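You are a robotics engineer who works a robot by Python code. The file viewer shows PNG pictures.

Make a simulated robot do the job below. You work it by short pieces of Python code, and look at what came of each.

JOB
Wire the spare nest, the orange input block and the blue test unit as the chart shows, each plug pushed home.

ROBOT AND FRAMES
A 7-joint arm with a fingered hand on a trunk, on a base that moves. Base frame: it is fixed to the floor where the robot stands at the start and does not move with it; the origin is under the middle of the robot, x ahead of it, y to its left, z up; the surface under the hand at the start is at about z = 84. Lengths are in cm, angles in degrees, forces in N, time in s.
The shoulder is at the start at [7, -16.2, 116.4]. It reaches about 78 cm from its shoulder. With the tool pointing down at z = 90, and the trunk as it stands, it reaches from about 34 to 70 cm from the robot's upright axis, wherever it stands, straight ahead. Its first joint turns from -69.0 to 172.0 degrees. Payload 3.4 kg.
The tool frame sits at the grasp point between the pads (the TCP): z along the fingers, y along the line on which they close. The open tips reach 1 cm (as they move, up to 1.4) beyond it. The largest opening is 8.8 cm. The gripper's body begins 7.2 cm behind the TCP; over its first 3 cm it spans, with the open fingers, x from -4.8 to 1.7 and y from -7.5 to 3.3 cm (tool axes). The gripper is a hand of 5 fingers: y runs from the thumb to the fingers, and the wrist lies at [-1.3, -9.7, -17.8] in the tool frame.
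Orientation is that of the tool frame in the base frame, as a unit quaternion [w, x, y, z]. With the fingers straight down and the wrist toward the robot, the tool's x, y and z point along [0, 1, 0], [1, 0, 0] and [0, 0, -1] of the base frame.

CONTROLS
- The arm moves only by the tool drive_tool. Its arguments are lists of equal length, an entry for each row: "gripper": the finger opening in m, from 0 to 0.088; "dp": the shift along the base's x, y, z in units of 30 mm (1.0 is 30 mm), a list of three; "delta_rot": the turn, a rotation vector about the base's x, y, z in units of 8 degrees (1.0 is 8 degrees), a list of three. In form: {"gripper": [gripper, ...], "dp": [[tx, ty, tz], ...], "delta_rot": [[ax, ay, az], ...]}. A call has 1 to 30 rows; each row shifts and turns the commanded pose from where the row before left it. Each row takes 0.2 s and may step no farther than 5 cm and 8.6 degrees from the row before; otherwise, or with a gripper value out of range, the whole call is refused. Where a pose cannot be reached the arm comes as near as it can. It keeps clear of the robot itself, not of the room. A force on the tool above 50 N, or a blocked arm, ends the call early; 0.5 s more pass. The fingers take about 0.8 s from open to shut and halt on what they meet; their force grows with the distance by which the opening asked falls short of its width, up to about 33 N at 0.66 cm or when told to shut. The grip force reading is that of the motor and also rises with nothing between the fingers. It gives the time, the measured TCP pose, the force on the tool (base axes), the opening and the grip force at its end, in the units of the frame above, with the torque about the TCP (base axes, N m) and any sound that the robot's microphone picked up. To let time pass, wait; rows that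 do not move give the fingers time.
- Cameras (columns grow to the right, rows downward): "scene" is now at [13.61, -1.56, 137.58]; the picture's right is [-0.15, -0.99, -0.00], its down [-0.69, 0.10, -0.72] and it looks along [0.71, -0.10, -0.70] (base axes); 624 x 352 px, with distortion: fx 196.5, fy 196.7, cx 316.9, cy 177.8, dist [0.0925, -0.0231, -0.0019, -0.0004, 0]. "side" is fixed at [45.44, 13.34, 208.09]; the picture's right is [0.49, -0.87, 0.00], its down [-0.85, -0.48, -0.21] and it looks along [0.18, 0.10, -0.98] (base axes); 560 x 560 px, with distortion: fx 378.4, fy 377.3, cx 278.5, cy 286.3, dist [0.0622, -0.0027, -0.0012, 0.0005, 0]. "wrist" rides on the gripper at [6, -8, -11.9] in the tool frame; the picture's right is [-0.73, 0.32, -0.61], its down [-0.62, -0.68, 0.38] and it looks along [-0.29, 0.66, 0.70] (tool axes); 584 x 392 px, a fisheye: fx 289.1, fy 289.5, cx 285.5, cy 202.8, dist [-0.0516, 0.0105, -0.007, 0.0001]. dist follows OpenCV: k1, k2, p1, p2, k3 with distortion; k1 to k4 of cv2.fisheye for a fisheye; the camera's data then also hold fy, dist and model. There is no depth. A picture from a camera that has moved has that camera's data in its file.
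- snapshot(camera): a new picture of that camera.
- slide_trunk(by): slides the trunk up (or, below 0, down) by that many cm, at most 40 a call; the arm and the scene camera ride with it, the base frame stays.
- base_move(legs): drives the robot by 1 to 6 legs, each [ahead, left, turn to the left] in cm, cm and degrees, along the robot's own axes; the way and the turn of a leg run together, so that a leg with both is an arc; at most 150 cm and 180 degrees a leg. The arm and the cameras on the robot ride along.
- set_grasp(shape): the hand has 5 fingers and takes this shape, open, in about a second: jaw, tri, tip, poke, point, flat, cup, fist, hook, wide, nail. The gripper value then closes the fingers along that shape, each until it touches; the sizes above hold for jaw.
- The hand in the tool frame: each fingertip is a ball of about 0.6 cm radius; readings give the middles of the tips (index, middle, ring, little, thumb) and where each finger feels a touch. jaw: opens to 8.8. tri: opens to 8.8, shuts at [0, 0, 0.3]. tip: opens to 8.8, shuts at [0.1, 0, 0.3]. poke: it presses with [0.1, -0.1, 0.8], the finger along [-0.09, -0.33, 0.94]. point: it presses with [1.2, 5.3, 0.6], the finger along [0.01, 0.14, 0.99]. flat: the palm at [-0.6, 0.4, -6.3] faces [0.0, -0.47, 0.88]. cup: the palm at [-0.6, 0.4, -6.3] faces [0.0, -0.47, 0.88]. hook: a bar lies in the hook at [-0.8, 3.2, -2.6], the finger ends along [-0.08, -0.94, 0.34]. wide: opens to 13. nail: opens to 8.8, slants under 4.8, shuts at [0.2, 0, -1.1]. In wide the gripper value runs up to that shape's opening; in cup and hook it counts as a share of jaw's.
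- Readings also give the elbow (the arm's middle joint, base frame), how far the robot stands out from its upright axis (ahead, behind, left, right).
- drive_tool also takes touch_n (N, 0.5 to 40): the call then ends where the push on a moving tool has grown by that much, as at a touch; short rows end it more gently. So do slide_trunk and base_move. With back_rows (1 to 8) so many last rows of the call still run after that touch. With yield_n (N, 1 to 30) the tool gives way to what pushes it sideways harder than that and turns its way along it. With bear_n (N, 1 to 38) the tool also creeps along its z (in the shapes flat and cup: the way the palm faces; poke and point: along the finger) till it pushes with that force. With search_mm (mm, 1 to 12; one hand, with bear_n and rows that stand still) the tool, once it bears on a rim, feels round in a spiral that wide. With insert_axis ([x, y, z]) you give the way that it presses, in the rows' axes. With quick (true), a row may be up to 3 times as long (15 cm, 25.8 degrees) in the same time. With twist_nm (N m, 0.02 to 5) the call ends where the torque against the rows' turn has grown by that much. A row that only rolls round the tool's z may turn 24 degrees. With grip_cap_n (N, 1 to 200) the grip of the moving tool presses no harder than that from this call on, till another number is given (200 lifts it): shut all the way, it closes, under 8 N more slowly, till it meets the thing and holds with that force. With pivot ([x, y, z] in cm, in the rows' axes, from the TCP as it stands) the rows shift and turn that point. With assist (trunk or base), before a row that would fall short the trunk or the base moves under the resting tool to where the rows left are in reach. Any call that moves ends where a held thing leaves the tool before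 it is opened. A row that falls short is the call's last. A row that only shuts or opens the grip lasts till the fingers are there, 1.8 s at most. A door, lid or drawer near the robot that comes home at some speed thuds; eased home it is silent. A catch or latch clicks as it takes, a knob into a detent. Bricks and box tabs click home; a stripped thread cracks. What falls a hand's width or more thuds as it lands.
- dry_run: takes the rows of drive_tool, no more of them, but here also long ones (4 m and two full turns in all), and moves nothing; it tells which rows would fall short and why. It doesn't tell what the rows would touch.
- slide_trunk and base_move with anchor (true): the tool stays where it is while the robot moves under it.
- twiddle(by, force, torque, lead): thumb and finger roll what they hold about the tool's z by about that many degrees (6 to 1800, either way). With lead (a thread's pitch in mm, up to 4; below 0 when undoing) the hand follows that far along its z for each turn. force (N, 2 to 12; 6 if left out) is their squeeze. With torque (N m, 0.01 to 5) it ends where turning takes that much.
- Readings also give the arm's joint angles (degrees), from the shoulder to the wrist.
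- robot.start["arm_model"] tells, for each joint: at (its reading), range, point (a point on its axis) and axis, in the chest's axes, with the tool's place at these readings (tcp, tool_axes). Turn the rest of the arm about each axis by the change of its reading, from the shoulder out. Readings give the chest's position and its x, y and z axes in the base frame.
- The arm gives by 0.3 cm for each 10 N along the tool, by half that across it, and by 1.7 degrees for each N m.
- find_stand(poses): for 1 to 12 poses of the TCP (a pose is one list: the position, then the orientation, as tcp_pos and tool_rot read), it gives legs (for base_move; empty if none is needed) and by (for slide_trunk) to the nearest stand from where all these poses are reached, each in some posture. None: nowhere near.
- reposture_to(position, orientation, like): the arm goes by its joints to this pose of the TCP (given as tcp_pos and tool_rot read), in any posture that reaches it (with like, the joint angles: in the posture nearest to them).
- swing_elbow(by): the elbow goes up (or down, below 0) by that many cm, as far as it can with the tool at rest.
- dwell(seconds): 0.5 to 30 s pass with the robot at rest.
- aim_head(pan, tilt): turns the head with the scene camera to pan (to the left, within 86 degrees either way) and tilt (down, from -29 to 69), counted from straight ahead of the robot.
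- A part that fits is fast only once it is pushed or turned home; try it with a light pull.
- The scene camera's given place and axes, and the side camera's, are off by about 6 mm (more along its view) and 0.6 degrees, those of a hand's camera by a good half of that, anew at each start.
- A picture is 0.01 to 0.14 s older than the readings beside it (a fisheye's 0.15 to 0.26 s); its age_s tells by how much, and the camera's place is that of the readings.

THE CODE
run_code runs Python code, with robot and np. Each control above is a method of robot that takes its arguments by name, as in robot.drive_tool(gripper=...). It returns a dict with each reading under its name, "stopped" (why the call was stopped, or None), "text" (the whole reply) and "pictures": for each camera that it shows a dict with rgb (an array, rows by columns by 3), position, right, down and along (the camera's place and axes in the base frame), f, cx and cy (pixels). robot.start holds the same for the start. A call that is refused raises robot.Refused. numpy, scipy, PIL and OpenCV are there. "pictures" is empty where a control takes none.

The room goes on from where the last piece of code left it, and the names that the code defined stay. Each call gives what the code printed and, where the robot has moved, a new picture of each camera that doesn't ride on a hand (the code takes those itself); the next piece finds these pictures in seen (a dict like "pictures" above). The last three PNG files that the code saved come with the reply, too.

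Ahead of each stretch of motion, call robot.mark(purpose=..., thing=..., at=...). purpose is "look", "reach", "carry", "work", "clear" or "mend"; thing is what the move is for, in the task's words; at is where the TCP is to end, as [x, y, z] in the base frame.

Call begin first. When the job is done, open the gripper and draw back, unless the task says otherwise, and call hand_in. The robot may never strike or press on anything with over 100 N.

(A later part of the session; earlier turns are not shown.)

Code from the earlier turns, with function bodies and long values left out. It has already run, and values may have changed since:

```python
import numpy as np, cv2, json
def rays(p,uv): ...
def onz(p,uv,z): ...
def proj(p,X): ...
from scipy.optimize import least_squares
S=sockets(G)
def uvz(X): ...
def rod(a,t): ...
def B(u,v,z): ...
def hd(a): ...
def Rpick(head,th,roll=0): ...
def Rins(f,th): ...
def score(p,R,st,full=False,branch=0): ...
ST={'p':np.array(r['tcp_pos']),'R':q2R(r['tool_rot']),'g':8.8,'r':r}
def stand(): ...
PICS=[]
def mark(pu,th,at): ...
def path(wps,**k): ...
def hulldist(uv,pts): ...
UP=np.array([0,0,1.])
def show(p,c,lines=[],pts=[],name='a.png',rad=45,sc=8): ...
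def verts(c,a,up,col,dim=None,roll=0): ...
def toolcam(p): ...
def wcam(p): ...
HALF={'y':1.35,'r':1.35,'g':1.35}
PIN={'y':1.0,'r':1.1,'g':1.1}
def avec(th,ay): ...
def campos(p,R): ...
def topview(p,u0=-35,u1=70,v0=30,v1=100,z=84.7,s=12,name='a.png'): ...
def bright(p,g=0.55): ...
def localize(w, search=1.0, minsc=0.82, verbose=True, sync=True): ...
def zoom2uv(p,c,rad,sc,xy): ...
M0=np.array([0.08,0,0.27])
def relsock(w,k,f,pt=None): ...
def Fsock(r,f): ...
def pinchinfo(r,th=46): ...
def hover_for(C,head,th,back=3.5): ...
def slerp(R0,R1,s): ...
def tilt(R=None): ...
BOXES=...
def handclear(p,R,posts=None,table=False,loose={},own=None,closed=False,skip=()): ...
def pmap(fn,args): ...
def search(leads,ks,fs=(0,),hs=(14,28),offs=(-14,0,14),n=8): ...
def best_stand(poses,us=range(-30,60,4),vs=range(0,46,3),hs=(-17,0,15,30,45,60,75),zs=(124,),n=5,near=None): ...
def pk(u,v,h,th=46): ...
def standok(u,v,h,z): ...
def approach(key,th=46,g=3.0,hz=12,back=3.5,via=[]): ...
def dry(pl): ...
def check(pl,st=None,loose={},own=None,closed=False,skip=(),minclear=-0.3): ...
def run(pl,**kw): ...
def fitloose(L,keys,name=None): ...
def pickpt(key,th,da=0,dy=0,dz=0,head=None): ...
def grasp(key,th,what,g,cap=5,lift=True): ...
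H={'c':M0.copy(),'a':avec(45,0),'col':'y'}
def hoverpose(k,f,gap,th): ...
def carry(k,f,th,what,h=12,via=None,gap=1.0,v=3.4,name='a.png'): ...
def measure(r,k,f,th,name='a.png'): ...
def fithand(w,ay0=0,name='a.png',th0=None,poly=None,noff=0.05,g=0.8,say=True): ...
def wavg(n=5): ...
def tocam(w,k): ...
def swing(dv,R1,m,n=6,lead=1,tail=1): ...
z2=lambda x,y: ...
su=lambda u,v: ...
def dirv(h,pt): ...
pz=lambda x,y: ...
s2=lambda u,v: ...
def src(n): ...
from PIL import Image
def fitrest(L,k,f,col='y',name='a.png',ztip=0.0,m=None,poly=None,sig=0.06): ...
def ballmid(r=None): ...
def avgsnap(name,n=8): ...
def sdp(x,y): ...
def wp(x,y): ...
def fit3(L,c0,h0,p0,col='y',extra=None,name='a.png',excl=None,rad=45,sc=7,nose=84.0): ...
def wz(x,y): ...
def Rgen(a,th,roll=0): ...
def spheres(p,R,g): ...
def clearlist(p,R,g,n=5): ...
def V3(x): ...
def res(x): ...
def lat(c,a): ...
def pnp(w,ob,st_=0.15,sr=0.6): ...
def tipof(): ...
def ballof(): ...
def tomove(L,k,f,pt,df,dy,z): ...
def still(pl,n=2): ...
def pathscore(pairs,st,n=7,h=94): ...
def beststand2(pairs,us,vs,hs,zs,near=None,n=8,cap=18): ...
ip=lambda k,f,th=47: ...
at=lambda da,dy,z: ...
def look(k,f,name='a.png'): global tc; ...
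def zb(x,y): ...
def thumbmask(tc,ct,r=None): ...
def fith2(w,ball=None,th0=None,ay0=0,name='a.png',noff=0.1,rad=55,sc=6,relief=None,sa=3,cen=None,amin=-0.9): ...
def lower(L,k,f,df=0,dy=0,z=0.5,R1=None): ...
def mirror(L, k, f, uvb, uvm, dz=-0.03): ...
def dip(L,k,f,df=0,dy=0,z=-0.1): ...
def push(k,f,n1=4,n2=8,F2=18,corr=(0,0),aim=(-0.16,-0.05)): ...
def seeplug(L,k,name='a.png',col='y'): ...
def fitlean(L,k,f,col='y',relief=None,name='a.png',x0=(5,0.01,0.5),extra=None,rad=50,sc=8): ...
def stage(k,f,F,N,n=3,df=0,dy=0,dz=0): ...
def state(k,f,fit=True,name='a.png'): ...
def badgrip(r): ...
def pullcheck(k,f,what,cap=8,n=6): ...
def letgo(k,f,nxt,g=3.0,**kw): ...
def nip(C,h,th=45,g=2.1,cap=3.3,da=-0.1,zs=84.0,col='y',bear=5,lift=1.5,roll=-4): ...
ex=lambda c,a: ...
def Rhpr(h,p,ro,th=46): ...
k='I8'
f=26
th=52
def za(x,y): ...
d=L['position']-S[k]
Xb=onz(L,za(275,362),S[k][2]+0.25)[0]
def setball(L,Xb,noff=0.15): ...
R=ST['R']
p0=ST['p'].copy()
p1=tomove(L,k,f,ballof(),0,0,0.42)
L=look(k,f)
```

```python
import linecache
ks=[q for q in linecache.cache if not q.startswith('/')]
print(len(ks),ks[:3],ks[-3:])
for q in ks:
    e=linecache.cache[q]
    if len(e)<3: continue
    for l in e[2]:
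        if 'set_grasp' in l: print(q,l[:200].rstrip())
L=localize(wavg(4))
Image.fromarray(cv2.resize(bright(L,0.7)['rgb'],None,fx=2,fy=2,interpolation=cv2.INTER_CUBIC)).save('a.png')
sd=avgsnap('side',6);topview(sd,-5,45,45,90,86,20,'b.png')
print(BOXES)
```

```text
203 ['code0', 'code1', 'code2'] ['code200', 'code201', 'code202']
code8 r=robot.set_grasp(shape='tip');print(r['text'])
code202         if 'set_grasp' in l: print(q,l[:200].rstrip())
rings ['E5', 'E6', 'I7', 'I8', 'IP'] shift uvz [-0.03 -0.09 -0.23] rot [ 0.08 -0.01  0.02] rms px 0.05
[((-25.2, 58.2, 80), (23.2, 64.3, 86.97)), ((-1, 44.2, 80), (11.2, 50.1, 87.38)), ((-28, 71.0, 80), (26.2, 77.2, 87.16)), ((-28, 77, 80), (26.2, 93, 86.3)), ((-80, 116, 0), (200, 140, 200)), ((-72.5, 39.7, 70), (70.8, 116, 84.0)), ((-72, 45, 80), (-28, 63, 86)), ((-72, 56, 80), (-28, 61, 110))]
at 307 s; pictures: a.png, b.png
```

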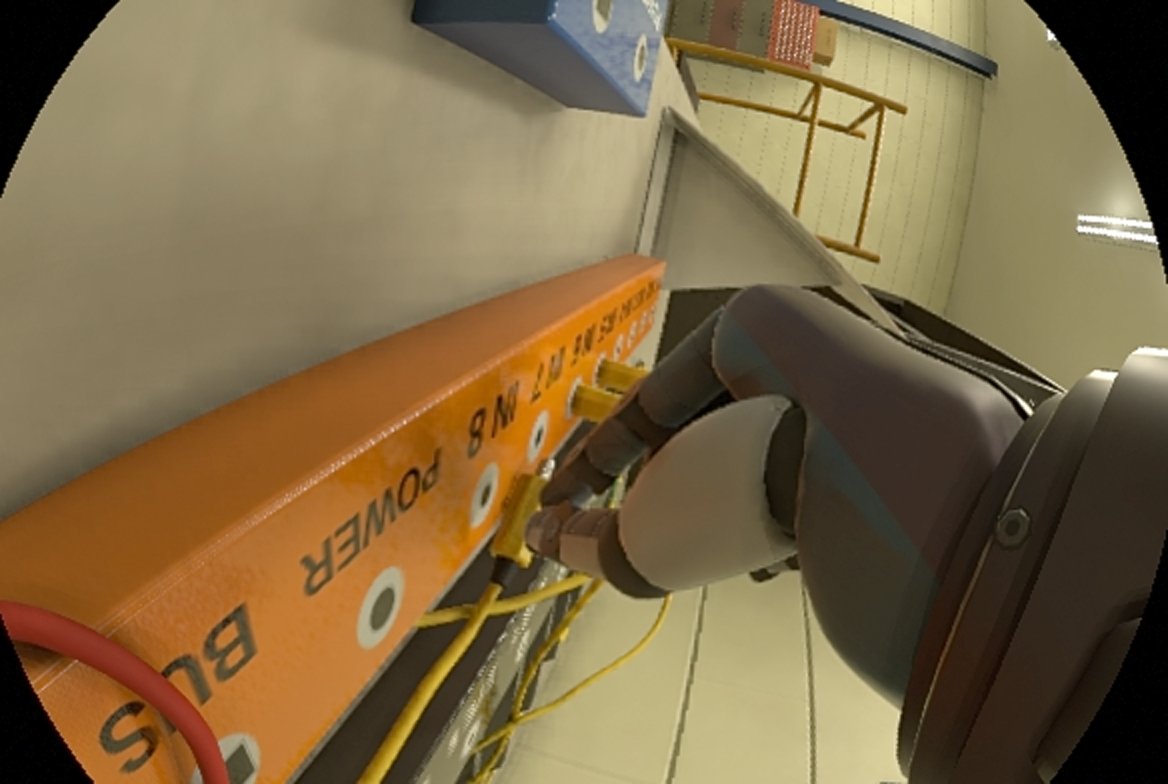

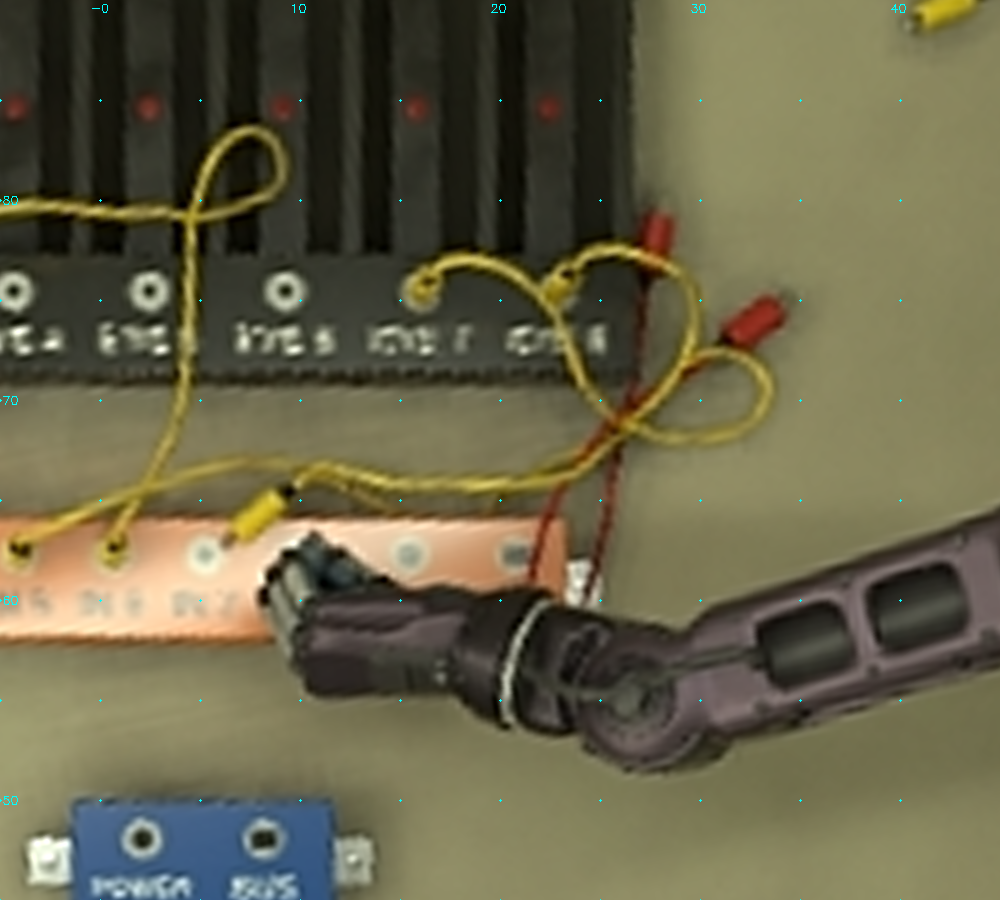

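```python
c0=B(7.9,64.2,87.6)
def tri2(p1,uv1,p2,uv2):
    d1=rays(p1,uv1)[0];d2=rays(p2,uv2)[0];t=np.linalg.lstsq(np.c_[d1,-d2],p2['position']-p1['position'],rcond=None)[0]
    return (p1['position']+d1*t[0]+p2['position']+d2*t[1])/2
for z in (87.5,87.6,87.7):
    print(z,uvz(onz(sd,proj(sd,B(7.9,64.25,86))[0],z)[0]))
Cs=onz(sd,proj(sd,B(7.9,64.25,86))[0],87.6)[0]
C,a_,x=fit3(L,Cs,130,0,nose=None,extra=lambda c,a:list((proj(sd,c)[0]-proj(sd,Cs)[0])/0.4),excl=lambda ct:thumbmask(toolcam(L),ct),rad=45,sc=8)
st=stand()
for h in (120,130,140):
    for t_ in (40,46,55,65,-45):
        R=Rpick(h,t_);p=C-R@M0;sc_,q,psi=score(p,R,st,True);print(h,t_,round(sc_,1),None if q is None else np.round(q),handclear(p+[0,0,0.15],R),campos(p,R))
```

```text
87.5 [ 7.81 64.04 87.5 ]
87.6 [ 7.8  64.03 87.6 ]
87.7 [ 7.8  64.02 87.7 ]
centre [ 7.89 64.18 87.97] head 148.3 pitch 3.8 W 1.30 cost 13.2
120 40 24.2 [ 28.  49. -45.  86.  69. -22.  47.] (0.4, 'ttip/0') [ 17.4   59.58 101.14]
120 46 24.2 [ 30.  49. -46.  89.  56. -27.  57.] (0.4, 'ttip/0') [ 16.18  58.87 101.68]
120 55 24.2 [ 33.  48. -48.  92.  45. -37.  64.] (0.4, 'ttip/0') [ 14.27  57.77 102.22]
120 65 24.4 [ 33.  44. -44.  94.  37. -51.  62.] (0.4, 'ttip/0') [ 12.1   56.52 102.41]
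120 -45 -41.6 None (0.5, 'itip/0') [15.32 78.56 92.74]
130 40 24.2 [ 33.  48. -47.  77. 100. -28.  12.] (0.4, 'ttip/0') [ 18.05  61.3  101.14]
130 46 24.4 [ 31.  46. -41.  81.  81. -33.  24.] (0.4, 'ttip/0') [ 16.97  60.39 101.68]
130 55 24.4 [ 33.  46. -42.  86.  64. -39.  36.] (0.4, 'ttip/0') [ 15.29  58.98 102.22]
130 65 24.4 [ 35.  45. -44.  90.  50. -47.  44.] (0.4, 'ttip/0') [ 13.37  57.36 102.41]
130 -45 -43.4 None (0.5, 'itip/0') [12.71 79.63 92.74]
140 40 24.4 [ 36.  43. -44.  67. 111. -42.  -7.] (0.4, 'ttip/0') [ 18.4   63.11 101.14]
140 46 24.5 [ 34.  42. -38.  72.  95. -44.   2.] (0.4, 'ttip/0') [ 17.49  62.03 101.68]
140 55 24.6 [ 34.  43. -38.  78.  79. -45.  13.] (0.4, 'ttip/0') [ 16.08  60.34 102.22]
140 65 24.6 [ 35.  42. -39.  84.  63. -50.  23.] (0.4, 'ttip/0') [ 14.47  58.42 102.41]
140 -45 -45.0 None (0.5, 'itip/0') [ 9.96 80.23 92.74]
at 307 s; pictures: a.png
```

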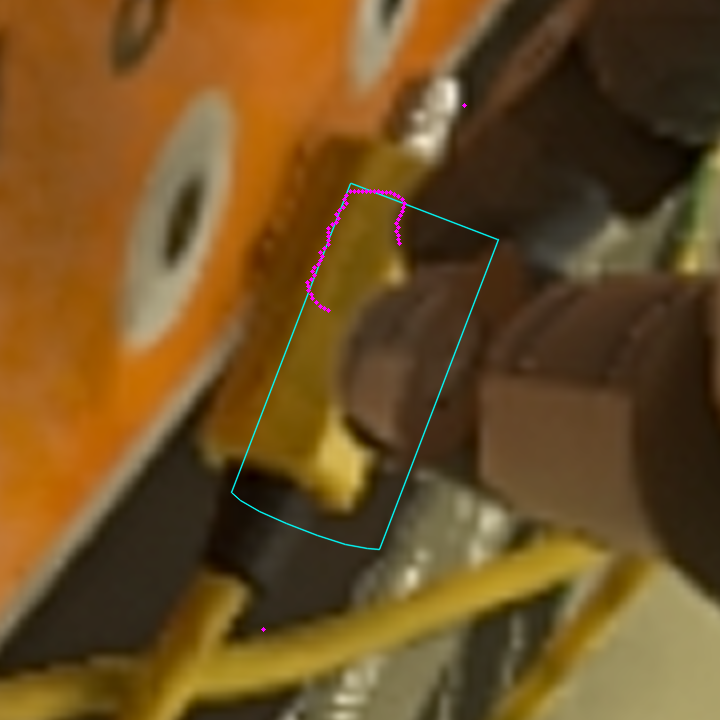

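```python
th=46;h=132;C=B(7.8,64.1,87.6)
p,R=hover_for(C,h,th,3.0)
pl=still(path([(ST['p']+[0,0,2.5]+hd(-120)*1.0,slerp(ST['R'],R,0.25),2.1),(p,R,2.1)],blend=2))
mark('mend','yellow plug that slipped onto the orange block',p)
check(pl);run(pl)
L=localize(wavg(3));show(bright(L,0.8),C,[],[proj(L,C)],'a.png',rad=55,sc=8)
```

```text
n 21 min score 24.0 clear (1.6, 'ttip/0') at row 0
t 311.4 uvz [ 9.87 65.44 90.08] err [0.15 0.04 0.18] [-0.12  0.28  0.03] F [1.1, -0.4, 0.2] open 1.92 0.0 q [  89.   52. -134.   84.   53.   12.   94.] stop None
   | mean force: [0.3, -0.07, 0.15]
   | joints allow a turn about the tool's z of: [120.0, -60.0]
rings ['E2', 'E4', 'I1', 'I2', 'I7', 'I8', 'TP'] shift uvz [-0.05  0.16 -0.02] rot [-0.01  0.04  0.15] rms px 0.15
at 311 s; pictures: scene, side, a.png
```

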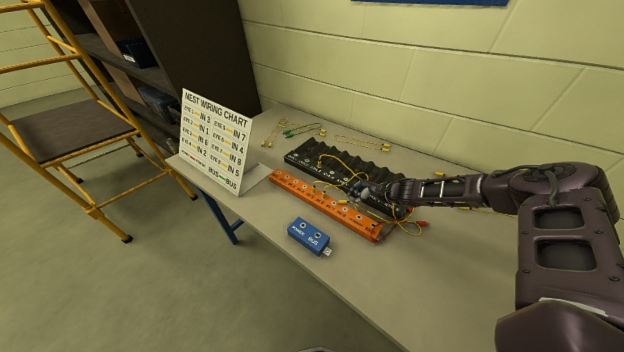

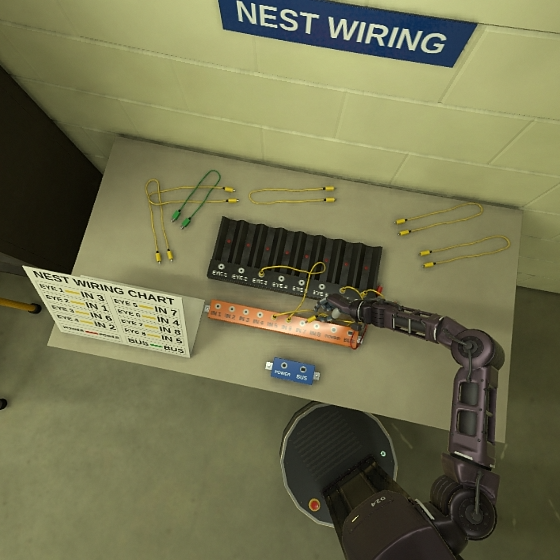

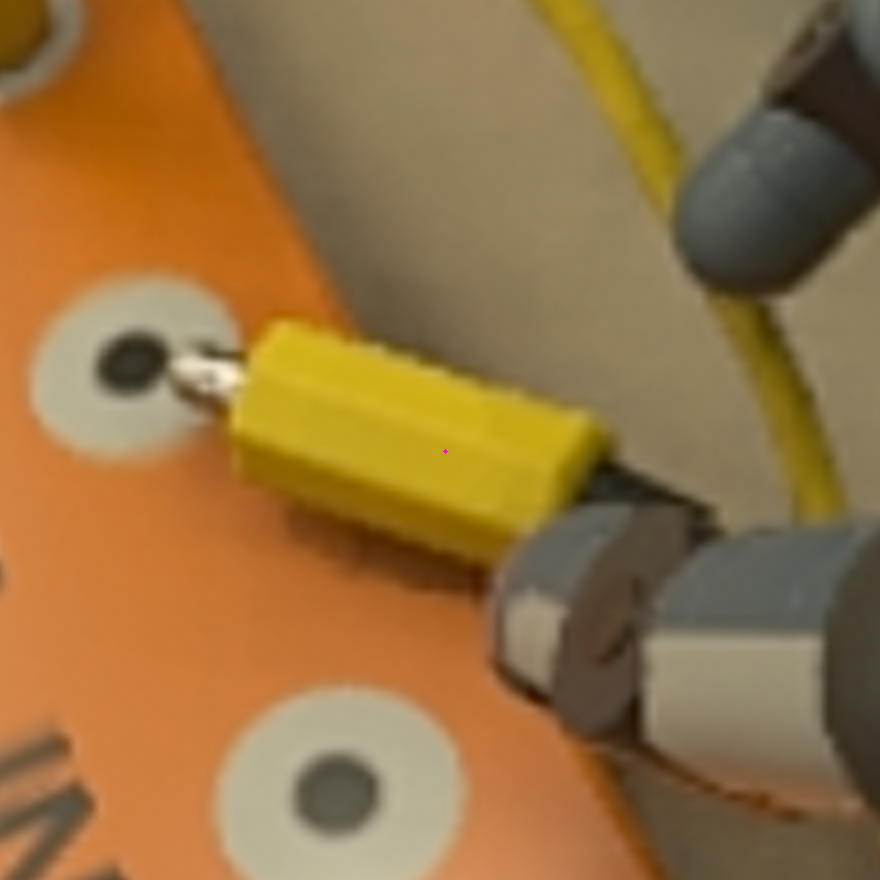

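```python
idx=[i for i,p in enumerate(PICS) if p['name']=='wrist'][-5]
Lo=localize(wcam(PICS[idx]),sync=False)
ub=zoom2uv(toolcam(Lo),M0+avec(46,0)*1.2,55,8,(583,315))
ub2=zoom2uv(L,C,55,8,(200,378))
Xb=tri2(Lo,ub,L,ub2);print('ball',uvz(Xb),proj(Lo,Xb)-ub,proj(L,Xb)-ub2)
ur=zoom2uv(toolcam(Lo),M0+avec(46,0)*1.2,55,8,(372,785))
C1,a1,x=fit3(L,C+hd(h)*0.2,h,5,nose=None,extra=lambda c,a:list((proj(Lo,c+a*2.02)[0]-ub)/0.5)+list((proj(L,c+a*2.02)[0]-ub2)/0.6)+list((proj(Lo,c-a*2.35)[0]-ur)/1.5),excl=lambda ct:thumbmask(toolcam(L),ct),rad=45,sc=8)
V=verts(C1,a1,UP,'y');show(bright(Lo,0.7),C1,[hulldist(proj(Lo,V),np.zeros((1,2)))[1]],[proj(Lo,[C1+a1*2.02,C1-a1*2.35])],'b.png',rad=45,sc=8)
print(ST['r']['fingertips'])
```

```text
rings ['E5', 'E6', 'I7', 'I8', 'IP'] shift uvz [-0.03 -0.09 -0.23] rot [ 0.08 -0.    0.02] rms px 0.05
ball [ 6.24 62.6  87.74] [[-0.  0.]] [[-0. -0.]]
centre [ 7.72 63.9  87.67] head 129.8 pitch 1.6 W 1.35 cost 8.0
[[-0.02, 1.6, 0.41], [-0.73, -0.28, -4.03], [-2.09, -0.67, -4.71], [-3.18, -0.71, -5.17], [0.07, -1.73, 0.31]]
at 311 s; pictures: a.png, b.png
```

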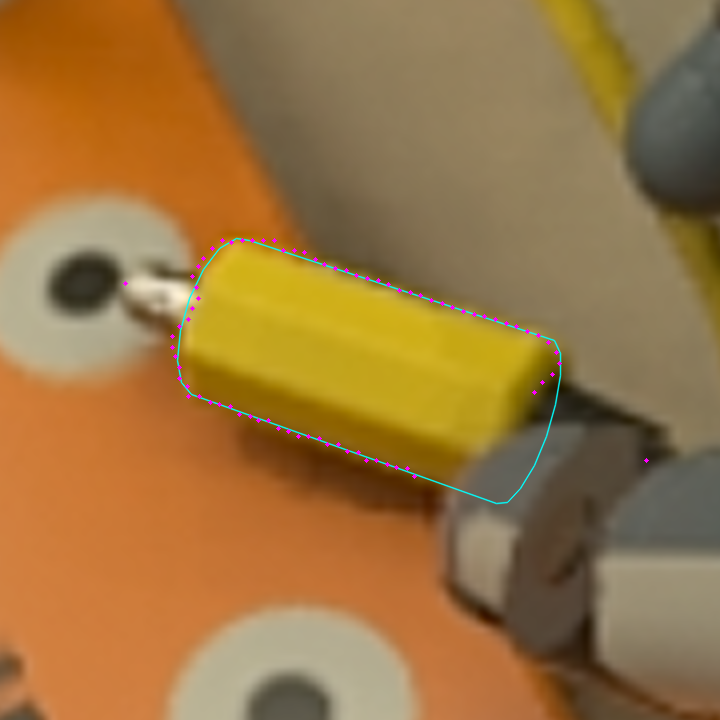

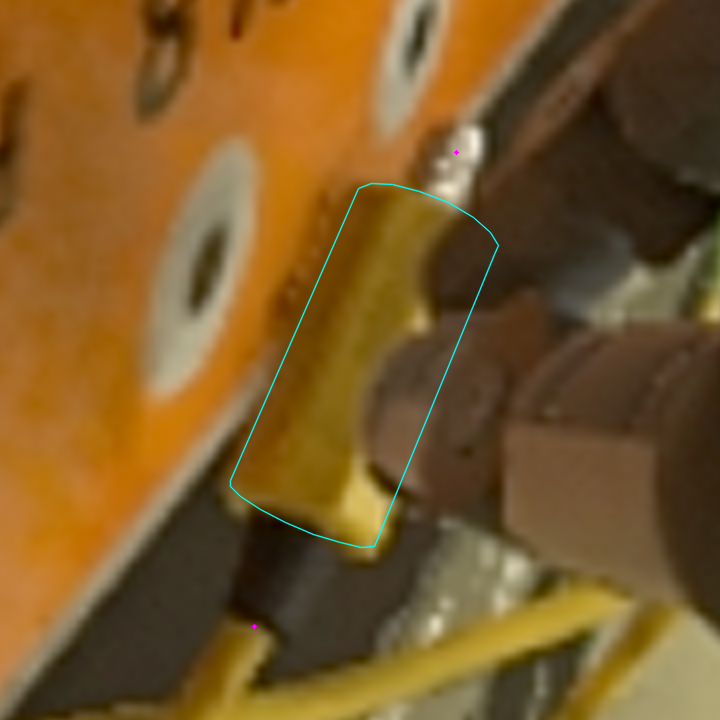

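```python
h=130;th=46
mark('mend','yellow plug that slipped onto the orange block',C1)
r,L=nip(C1,h,th=46,g=2.1,cap=3.5,da=-0.05,zs=86.97,bear=2.5,lift=0,roll=6)
print('pinch uvz',uvz(L['t']+L['Rt']@ballmid(r)),uvz(C1))
tc=toolcam(L);show(bright(tc,0.7),M0+avec(46,0)*1.2,[],[],'a.png',rad=55,sc=8);
```

```text
t 312.3 uvz [ 7.84 63.69 88.2 ] err [-0.47 -0.1   0.12] [ 0.22 -0.03  0.  ] F [0.1, -0.5, -0.1] open 1.93 0.0 q [  87.   47. -134.   82.   56.    9.   98.] stop None
   | joints allow a turn about the tool's z of: [110.0, -60.0]
t 314.3 uvz [ 7.87 63.81 88.12] err [-0.35 -0.09  0.04] [ 0.32 -0.02 -0.07] F [0.9, -0.4, 2.0] open 0.27 2.8 q [  87.   47. -134.   82.   56.    9.   98.] stop None
   | mean force: [0.12, -0.59, 1.99]
   | touch: [[0.01, 0.63, 0.39], -, -, -, [0.02, -0.89, 0.52]]
   | joints allow a turn about the tool's z of: [110.0, -60.0]
   index centre f 0.16 y 0.88 a 0.06 contact-centre f -0.03 y -0.25 a -0.03
   thumb centre f 0.06 y -1.18 a 0.03 contact-centre f 0.16 y 0.29 a 0.10
rings ['E1', 'E2', 'E4', 'E5', 'I1', 'I2', 'I7', 'TP'] shift uvz [-0.2   0.09 -0.14] rot [ 0.02 -0.01  0.04] rms px 0.08
expected c [-0.12 -0.05  0.27] ay [-0.9  3.7]
pinch uvz [ 7.63 63.7  87.71] [ 7.72 63.9  87.67]
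at 314 s; pictures: scene, side, a.png
```

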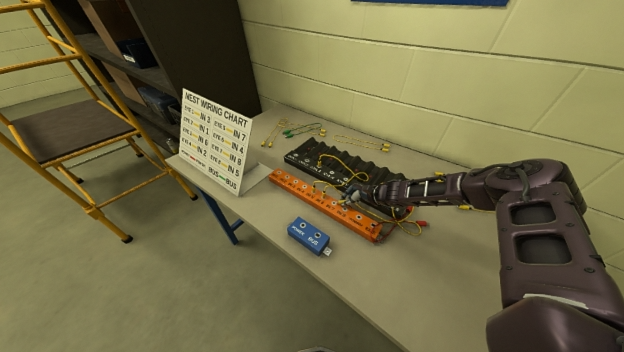

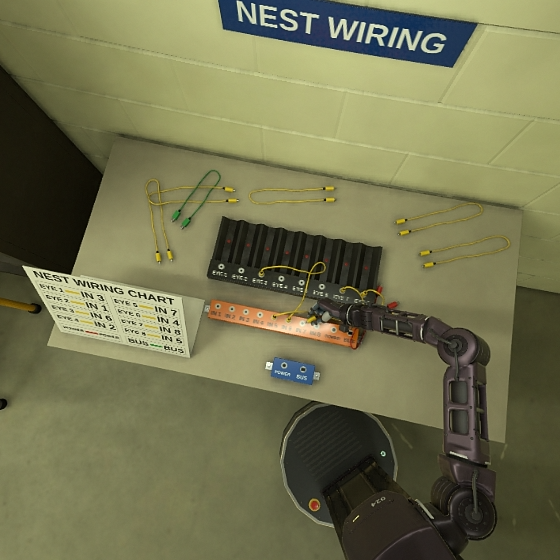

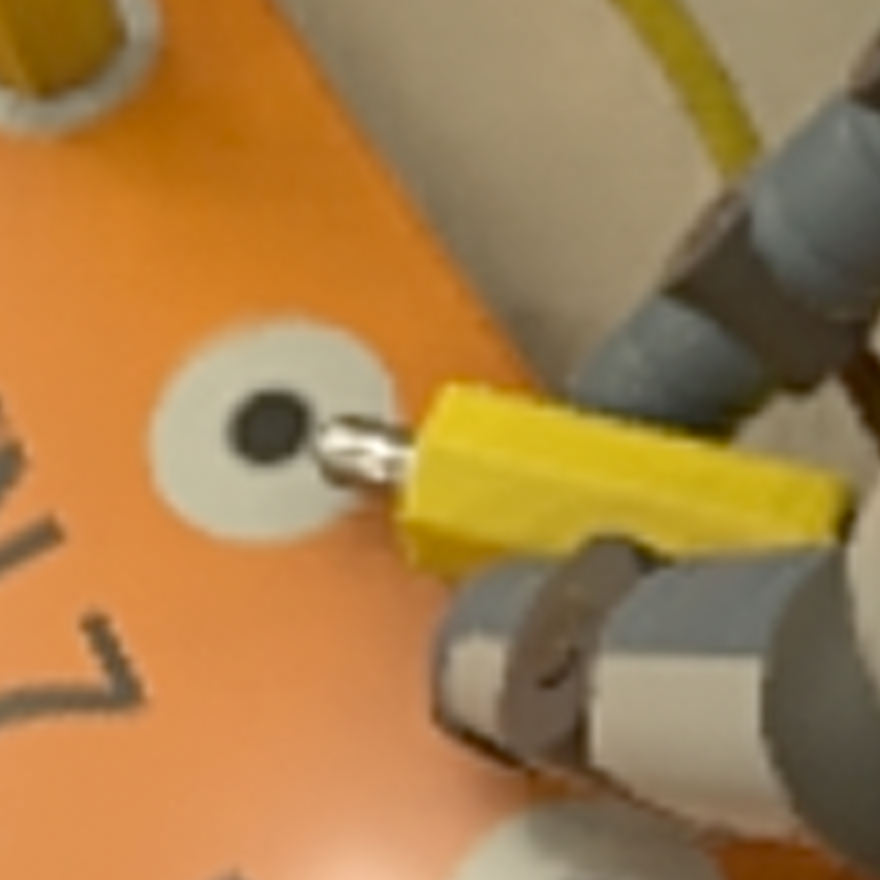

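```python
p=ST['p'].copy();R=ST['R'].copy();r=run([(p+[0,0,1.6*s],R,0) for s in (0.2,0.55,1,1,1)]);pinchinfo(r,th)
L=localize(wavg(3));tc=toolcam(L);show(bright(tc,0.7),M0+avec(46,0)*1.2,[],[],'a.png',rad=55,sc=8);
```

```text
t 315.4 uvz [ 7.95 63.85 89.56] err [-0.1  -0.25  0.02] [ 0.13 -0.08  0.04] F [-0.2, 0.4, 0.2] open 0.28 2.9 q [  90.   48. -136.   84.   55.    8.   99.] stop None
   | mean force: [0.11, -0.1, -0.08]
   | touch: [[0.0, 0.63, 0.41], -, -, -, [0.12, -0.77, 0.32]]
   | joints allow a turn about the tool's z of: [110.0, -70.0]
   index centre f 0.14 y 1.03 a 0.07 contact-centre f 0.01 y -0.40 a -0.03
   thumb centre f -0.02 y -1.15 a -0.02 contact-centre f 0.03 y 0.38 a 0.08
rings ['E1', 'E2', 'E4', 'I1', 'I2', 'I7', 'TP'] shift uvz [-0.12  0.18 -0.05] rot [-0.01  0.01 -0.09] rms px 0.04
at 315 s; pictures: scene, side, a.png
```

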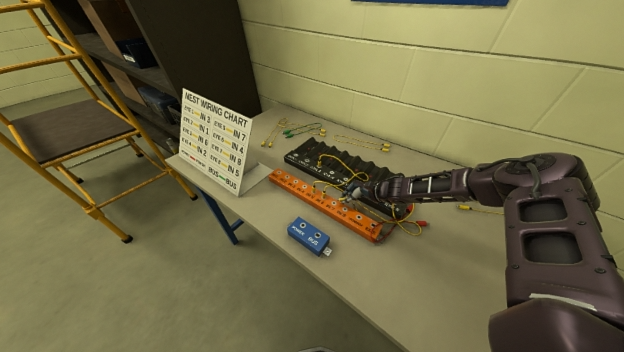

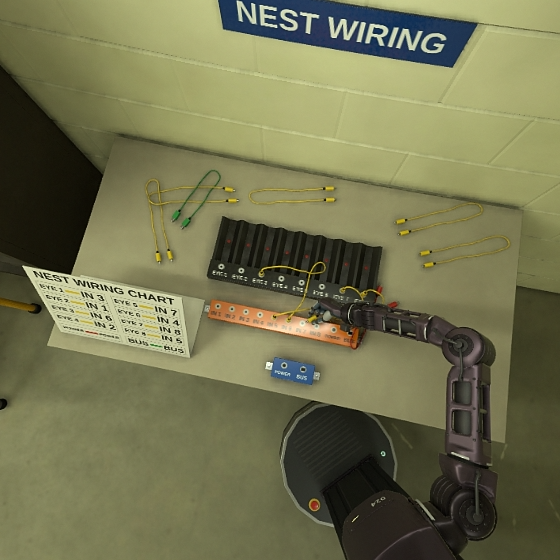

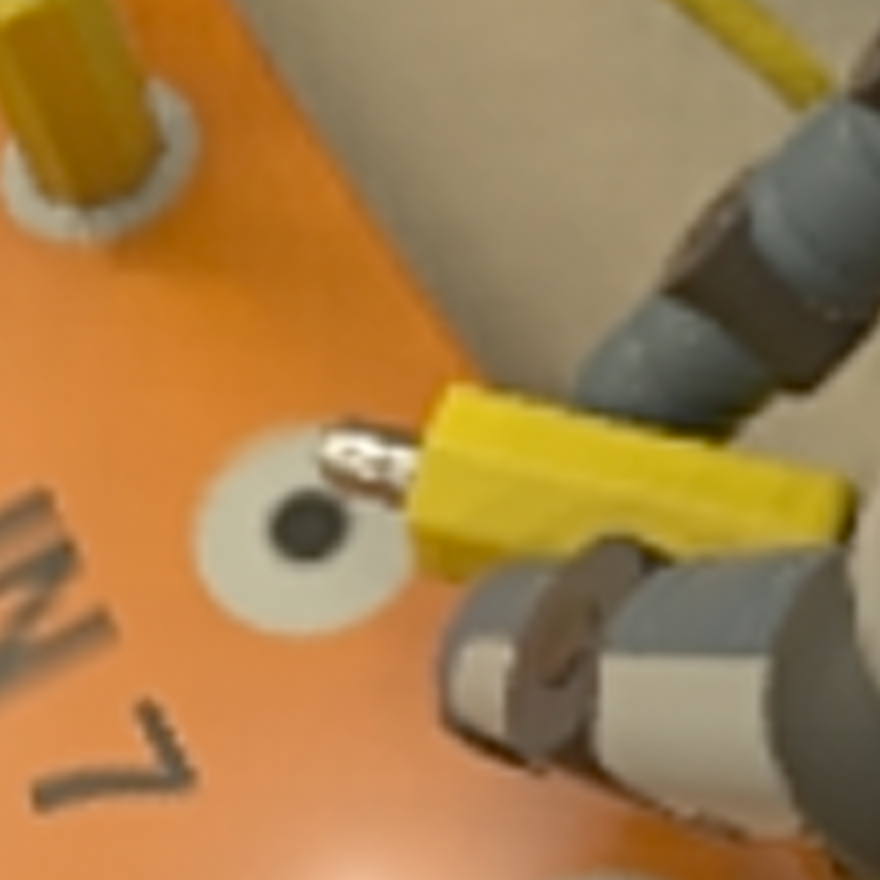

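```python
x=fith2(L,zb(358,458),47,0,sa=2.5,name=None);Href=(H['c'].copy(),H['a'].copy())
f=28;th=47
ph,Rh=hoverpose(k,f,0.9,th)
def at(c,R): return (c-R@M0,R,0)
c0=ST['p']+ST['R']@M0
wps=[at(c0+[0,0,2.2]+hd(-100)*0.5,Rhpr(h,8,14)),at(S[k]+[0,0,6]+hd(40)*1.0,Rhpr(h,28,42)),at(S[k]+[0,0,6]+hd(40)*0.5,Rhpr(h,45,68)),at(S[k]+[0,0,5],Rhpr(h,72,78)),(ph,Rh,0)]
pl=still(path(wps,blend=1.0))
mark('carry','yellow plug to IN8',ph)
check(pl,closed=True);r=run(pl);L=look(k,f)
```

```text
in hand c [-0.16 -0.1   0.33] theta 45.9 ay -0.8 W 1.34 cost 6.2 along -0.16
n 24 min score 24.2 clear (1.8, 'itip/0') at row 0
t 320.3 uvz [ 9.96 61.51 90.42] err [-0.17 -0.13  0.18] [ 0.19 -0.23 -0.26] F [0.1, -0.2, 0.0] open 0.27 3.4 q [  81.   56. -121.  111.  -11.  -28.   38.] stop None
   | mean force: [0.29, -0.19, -0.31]
   | touch: [[0.04, 0.57, 0.45], -, -, -, [0.12, -0.78, 0.33]]
   | joints allow a turn about the tool's z of: [160.0, -30.0]
   index centre f 0.16 y 0.91 a 0.08 contact-centre f 0.00 y -0.34 a 0.01
   thumb centre f -0.02 y -1.15 a -0.02 contact-centre f 0.04 y 0.37 a 0.09
rings ['E5', 'E6', 'I7', 'I8', 'IP', 'TP'] shift uvz [-0.05 -0.01 -0.27] rot [-0.01 -0.04  0.08] rms px 0.09
ay [-2.8 -1. ]
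at 322 s; pictures: scene, side, a.png
```

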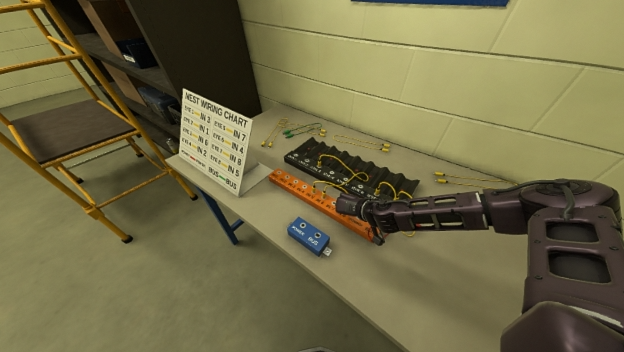

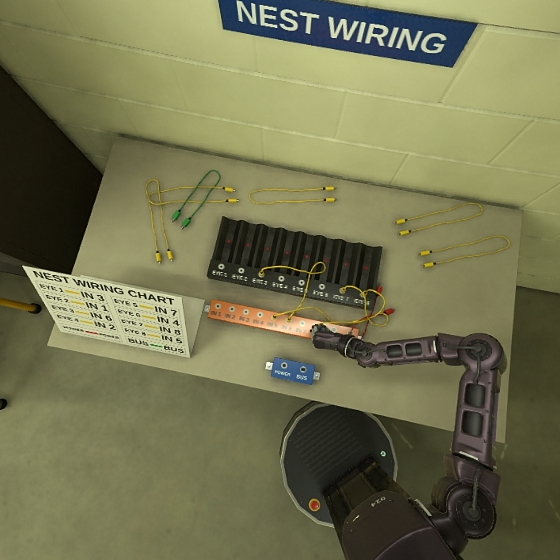

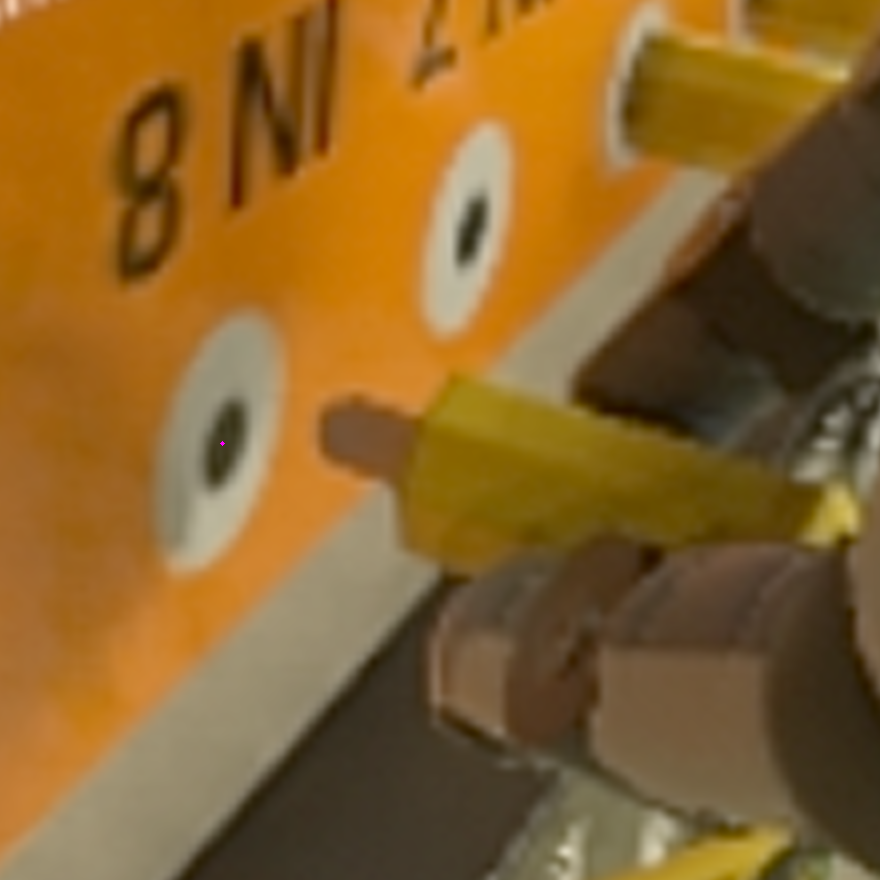

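```python
def pivotfit(uvb,ref=None,sy=1.5,sl=0.06):
    # plug turned about the pinch line (freely), about the other axes and along itself (little) since the reference
    c0,a0=ref or Href;ft=np.array(ST['r']['fingertips']);m=ballmid();ax=ft[0]-ft[4];ax/=np.linalg.norm(ax);n=np.cross(a0,ax);Lb=HALF[H['col']]+PIN[H['col']]-0.25
    m=c0+a0*((m-c0)@a0)
    def ps(x):
        Q=rod(ax,np.radians(x[0]))@rod(n/np.linalg.norm(n),np.radians(x[1]));a=Q@a0;return m+Q@(c0-m)+a*x[2]+np.cross(a,ax)*x[3]+ax*x[4],a
    s=least_squares(lambda x:np.r_[(proj(tc,ps(x)[0]+ps(x)[1]*Lb)[0]-uvb)/0.4,x[0]/25,x[1]/sy,x[2]/sl,x[3]/0.04,x[4]/0.04],np.zeros(5)+1e-3,x_scale=[10,10,1,1,1])
    H['c'],H['a']=ps(s.x);a=H['a'];print('pivot',s.x,'theta %.1f ay %.1f cost %.1f'%(np.degrees(np.arctan2(a[0],a[2])),np.degrees(np.arcsin(a[1])),s.cost))
pivotfit(zb(355,433));print(relsock(L,k,f,ballof()),tilt())
Hs_=(H['c'].copy(),H['a'].copy())
x=fith2(L,zb(355,433),50,-0.8,sa=2.5,name='a.png');print(relsock(L,k,f,ballof()),tilt())
H['c'],H['a']=Hs_
```

```text
pivot [ 7.68 -0.01  0.   -0.   -0.  ] theta 53.5 ay -0.2 cost 0.1
[-0.45  0.12  1.09] 6.2465301370059345
in hand c [-0.12 -0.14  0.35] theta 50.1 ay 2.6 W 1.32 cost 9.2 along -0.13
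[-0.36  0.19  1.04] 3.774639246309794
at 322 s; pictures: a.png
```

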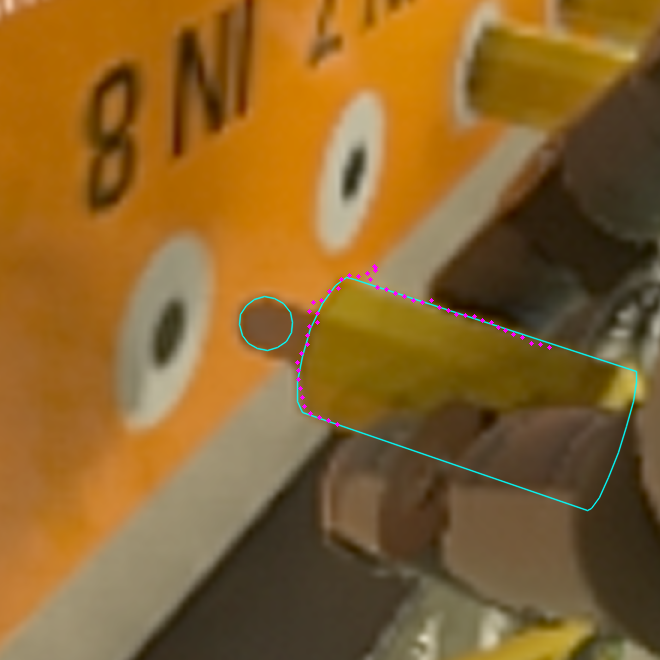

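```python
x=fith2(L,zb(355,433),50,-0.8,sa=2.0,name=None);th=50
pl=lower(L,k,f,0,0,0.42,Rins(f,th));mark('work','yellow plug into IN8',pl[-1][0]-[0,0,1]);run(pl);L=look(k,f)
print(relsock(L,k,f,ballof()))
```

```text
in hand c [-0.12 -0.13  0.35] theta 50.4 ay 2.2 W 1.32 cost 9.7 along -0.13
t 323.3 uvz [ 9.94 61.74 89.66] err [-0.07 -0.03  0.12] [-0.01  0.2  -0.22] F [-0.1, 0.7, -0.4] open 0.23 2.9 q [  77.   56. -118.  110.  -17.  -30.   40.] stop None
   | mean force: [-0.02, -0.07, -0.44]
   | touch: [[0.11, 0.6, 0.44], -, -, -, [0.08, -0.83, 0.31]]
   | joints allow a turn about the tool's z of: [160.0, -30.0]
   index centre f 0.16 y 0.91 a 0.07 contact-centre f -0.05 y -0.31 a 0.06
   thumb centre f 0.08 y -1.21 a 0.06 contact-centre f -0.05 y 0.38 a -0.04
rings ['E5', 'E6', 'I7', 'I8', 'IP', 'TP'] shift uvz [-0.13 -0.03 -0.17] rot [ 0.06 -0.01  0.03] rms px 0.12
ay [-0.2 -4.3]
[-0.02  0.1   0.37]
at 324 s; pictures: scene, side, a.png
```

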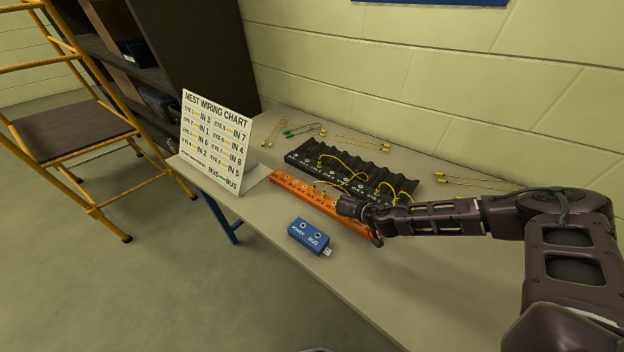

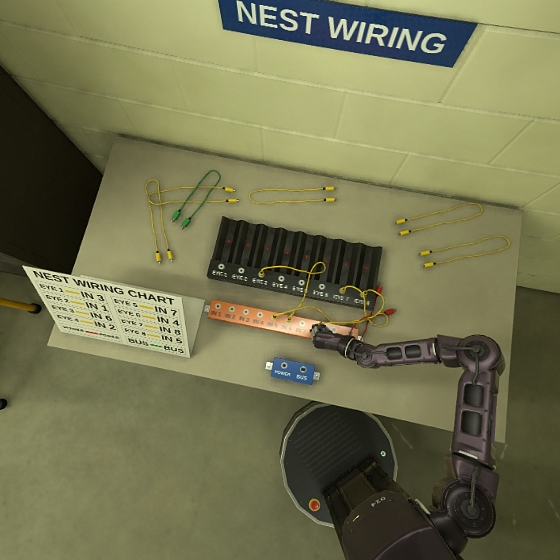

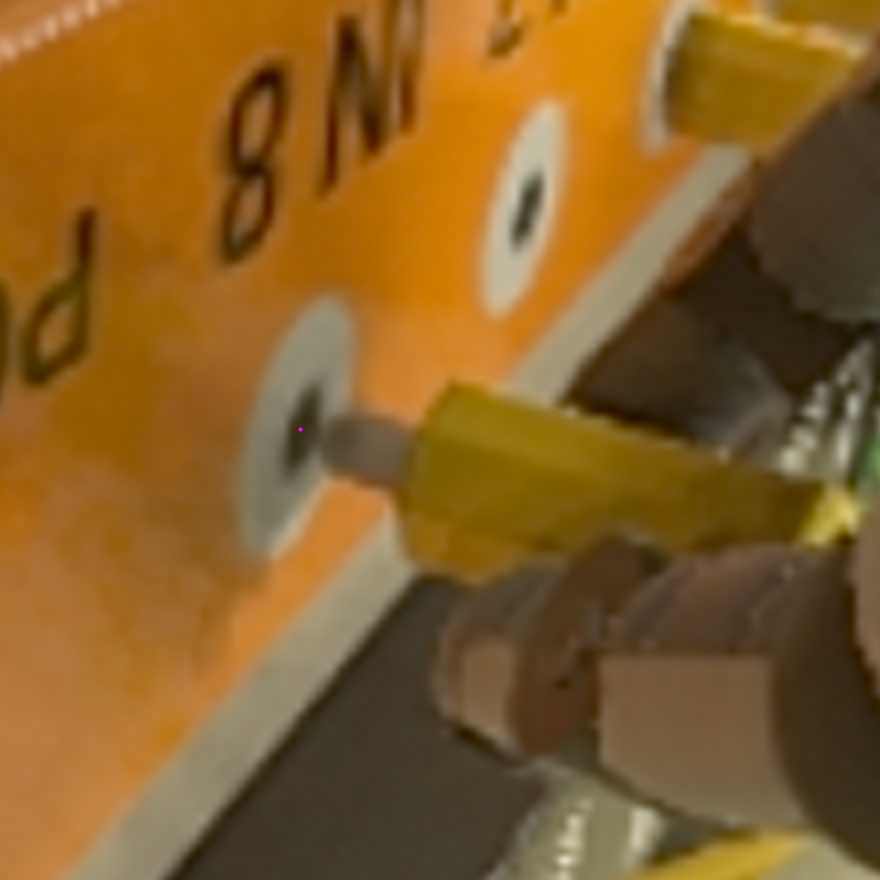

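```python
pivotfit(zb(356,445));print(relsock(L,k,f,ballof()))
x=fith2(L,zb(356,445),48,-0.8,sa=2.0,name=None);print(relsock(L,k,f,ballof()))
def dip2(L,k,f,df=0,dy=0,z=0.12):
    global tc
    R=ST['R'];p1=tomove(L,k,f,ballof(),df,dy,z);p0=ST['p'].copy();d=p1-p0
    r=run(still([(p0+d*[1,1,0.4],R,0),(p1,R,0)]));pinchinfo(r,th)
    L=localize(wavg(3));tc=toolcam(L);print('F',Fsock(r,f),'model ball',relsock(L,k,f,ballof()),'pinch',relsock(L,k,f,ballmid()))
    show(bright(L,0.7),S[k]+[0,0,0.6],[],[proj(L,S[k]+np.outer([0,0.25],UP)),proj(tc,ballof())],'a.png',rad=24,sc=18);return L
def zc(x,y): return zoom2uv(L,S[k]+[0,0,0.6],24,18,(x,y))
L=dip2(L,k,f,0,0,0.12)
```

```text
pivot [ 3.96  0.    0.   -0.    0.  ] theta 49.8 ay -0.7 cost 0.0
[0.03 0.03 0.41]
in hand c [-0.15 -0.16  0.37] theta 48.5 ay 2.1 W 1.33 cost 14.2 along -0.18
[0.08 0.08 0.38]
t 325.3 uvz [10.23 61.79 89.39] err [ 0.16 -0.24  0.16] [ 0.04 -0.04 -0.11] F [1.3, 0.1, 0.9] open 0.23 3.3 q [  76.   56. -117.  110.  -18.  -29.   40.] stop None
   | mean force: [-0.14, -1.4, 0.85]
   | touch: [[0.07, 0.6, 0.38], -, -, -, [0.0, -0.77, 0.3]]
   | joints allow a turn about the tool's z of: [160.0, -30.0]
   index centre f 0.08 y 0.89 a 0.14 contact-centre f 0.01 y -0.29 a -0.08
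   thumb centre f 0.16 y -1.22 a 0.00 contact-centre f -0.08 y 0.45 a -0.04
rings ['E5', 'E6', 'I7', 'IP', 'TP'] shift uvz [-0.17 -0.05 -0.12] rot [ 0.04 -0.01  0.07] rms px 0.12
F [-1.09 -0.89  0.85] model ball [ 0.03 -0.03  0.17] pinch [-0.13 -0.13  2.  ]
at 325 s; pictures: scene, side, a.png
```

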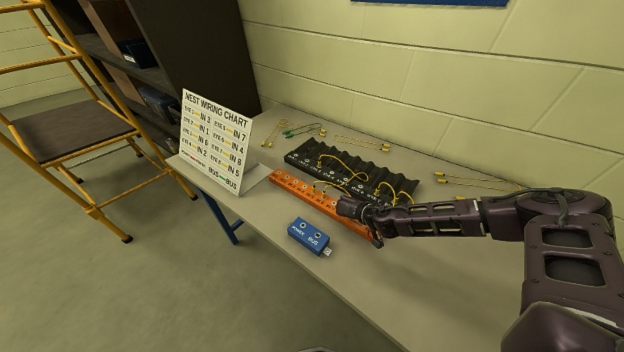

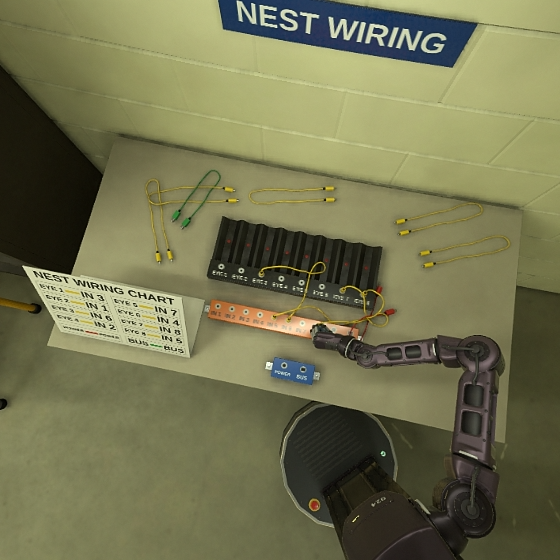

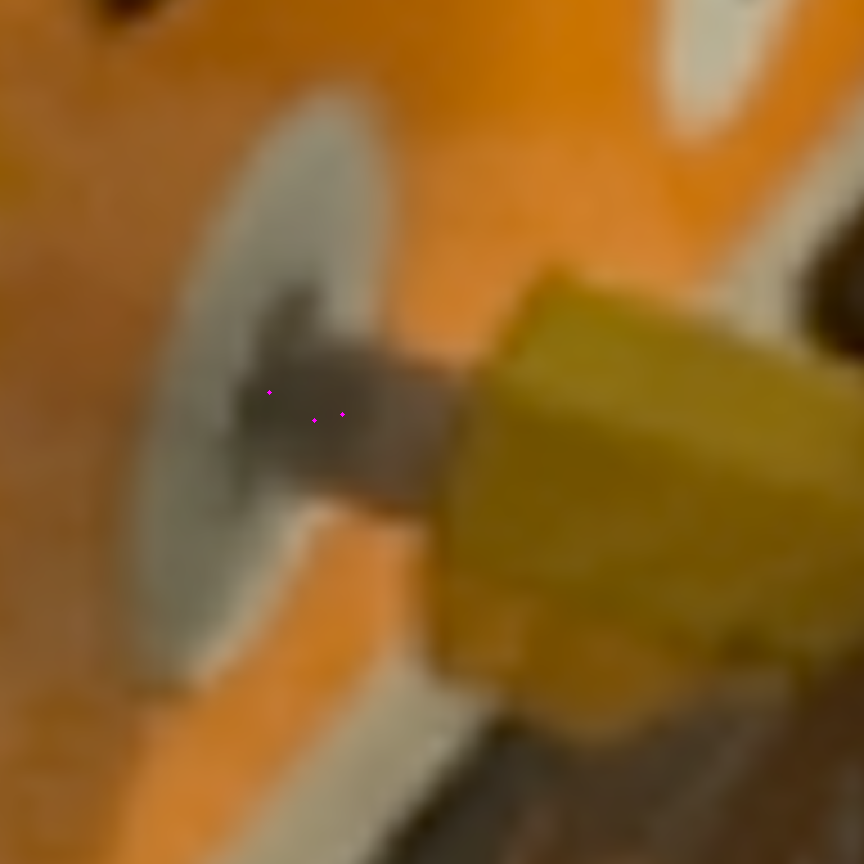

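```python
r=stage(k,f,4,4.5,n=3,dz=.2,df=0,dy=0.03);L=state(k,f);print(badgrip(r))
```

```text
t 326.5 uvz [10.17 61.75 89.34] err [ 0.07 -0.21  0.26] [-0.04 -0.07  0.03] F [0.0, -0.9, 3.5] open 0.23 4.6 q [  76.   56. -117.  109.  -18.  -29.   40.] stop None
   | mean force: [0.3, -1.19, 3.28]
   | touch: [[0.1, 0.55, 0.44], -, -, -, [-0.01, -0.77, 0.28]]
   | joints allow a turn about the tool's z of: [160.0, -30.0]
   index centre f 0.08 y 0.89 a 0.14 contact-centre f 0.04 y -0.34 a -0.02
   thumb centre f 0.14 y -1.18 a 0.04 contact-centre f -0.07 y 0.41 a -0.10
F [-0.63 -1.05  3.28] pinch [-0.15 -0.07  1.82]
lean f 9.9 y 4.2 gap 0.55 W 1.34 cost 12.8 sd [5.84 3.87 0.07 0.03]
False
at 326 s; pictures: scene, side, a.png
```

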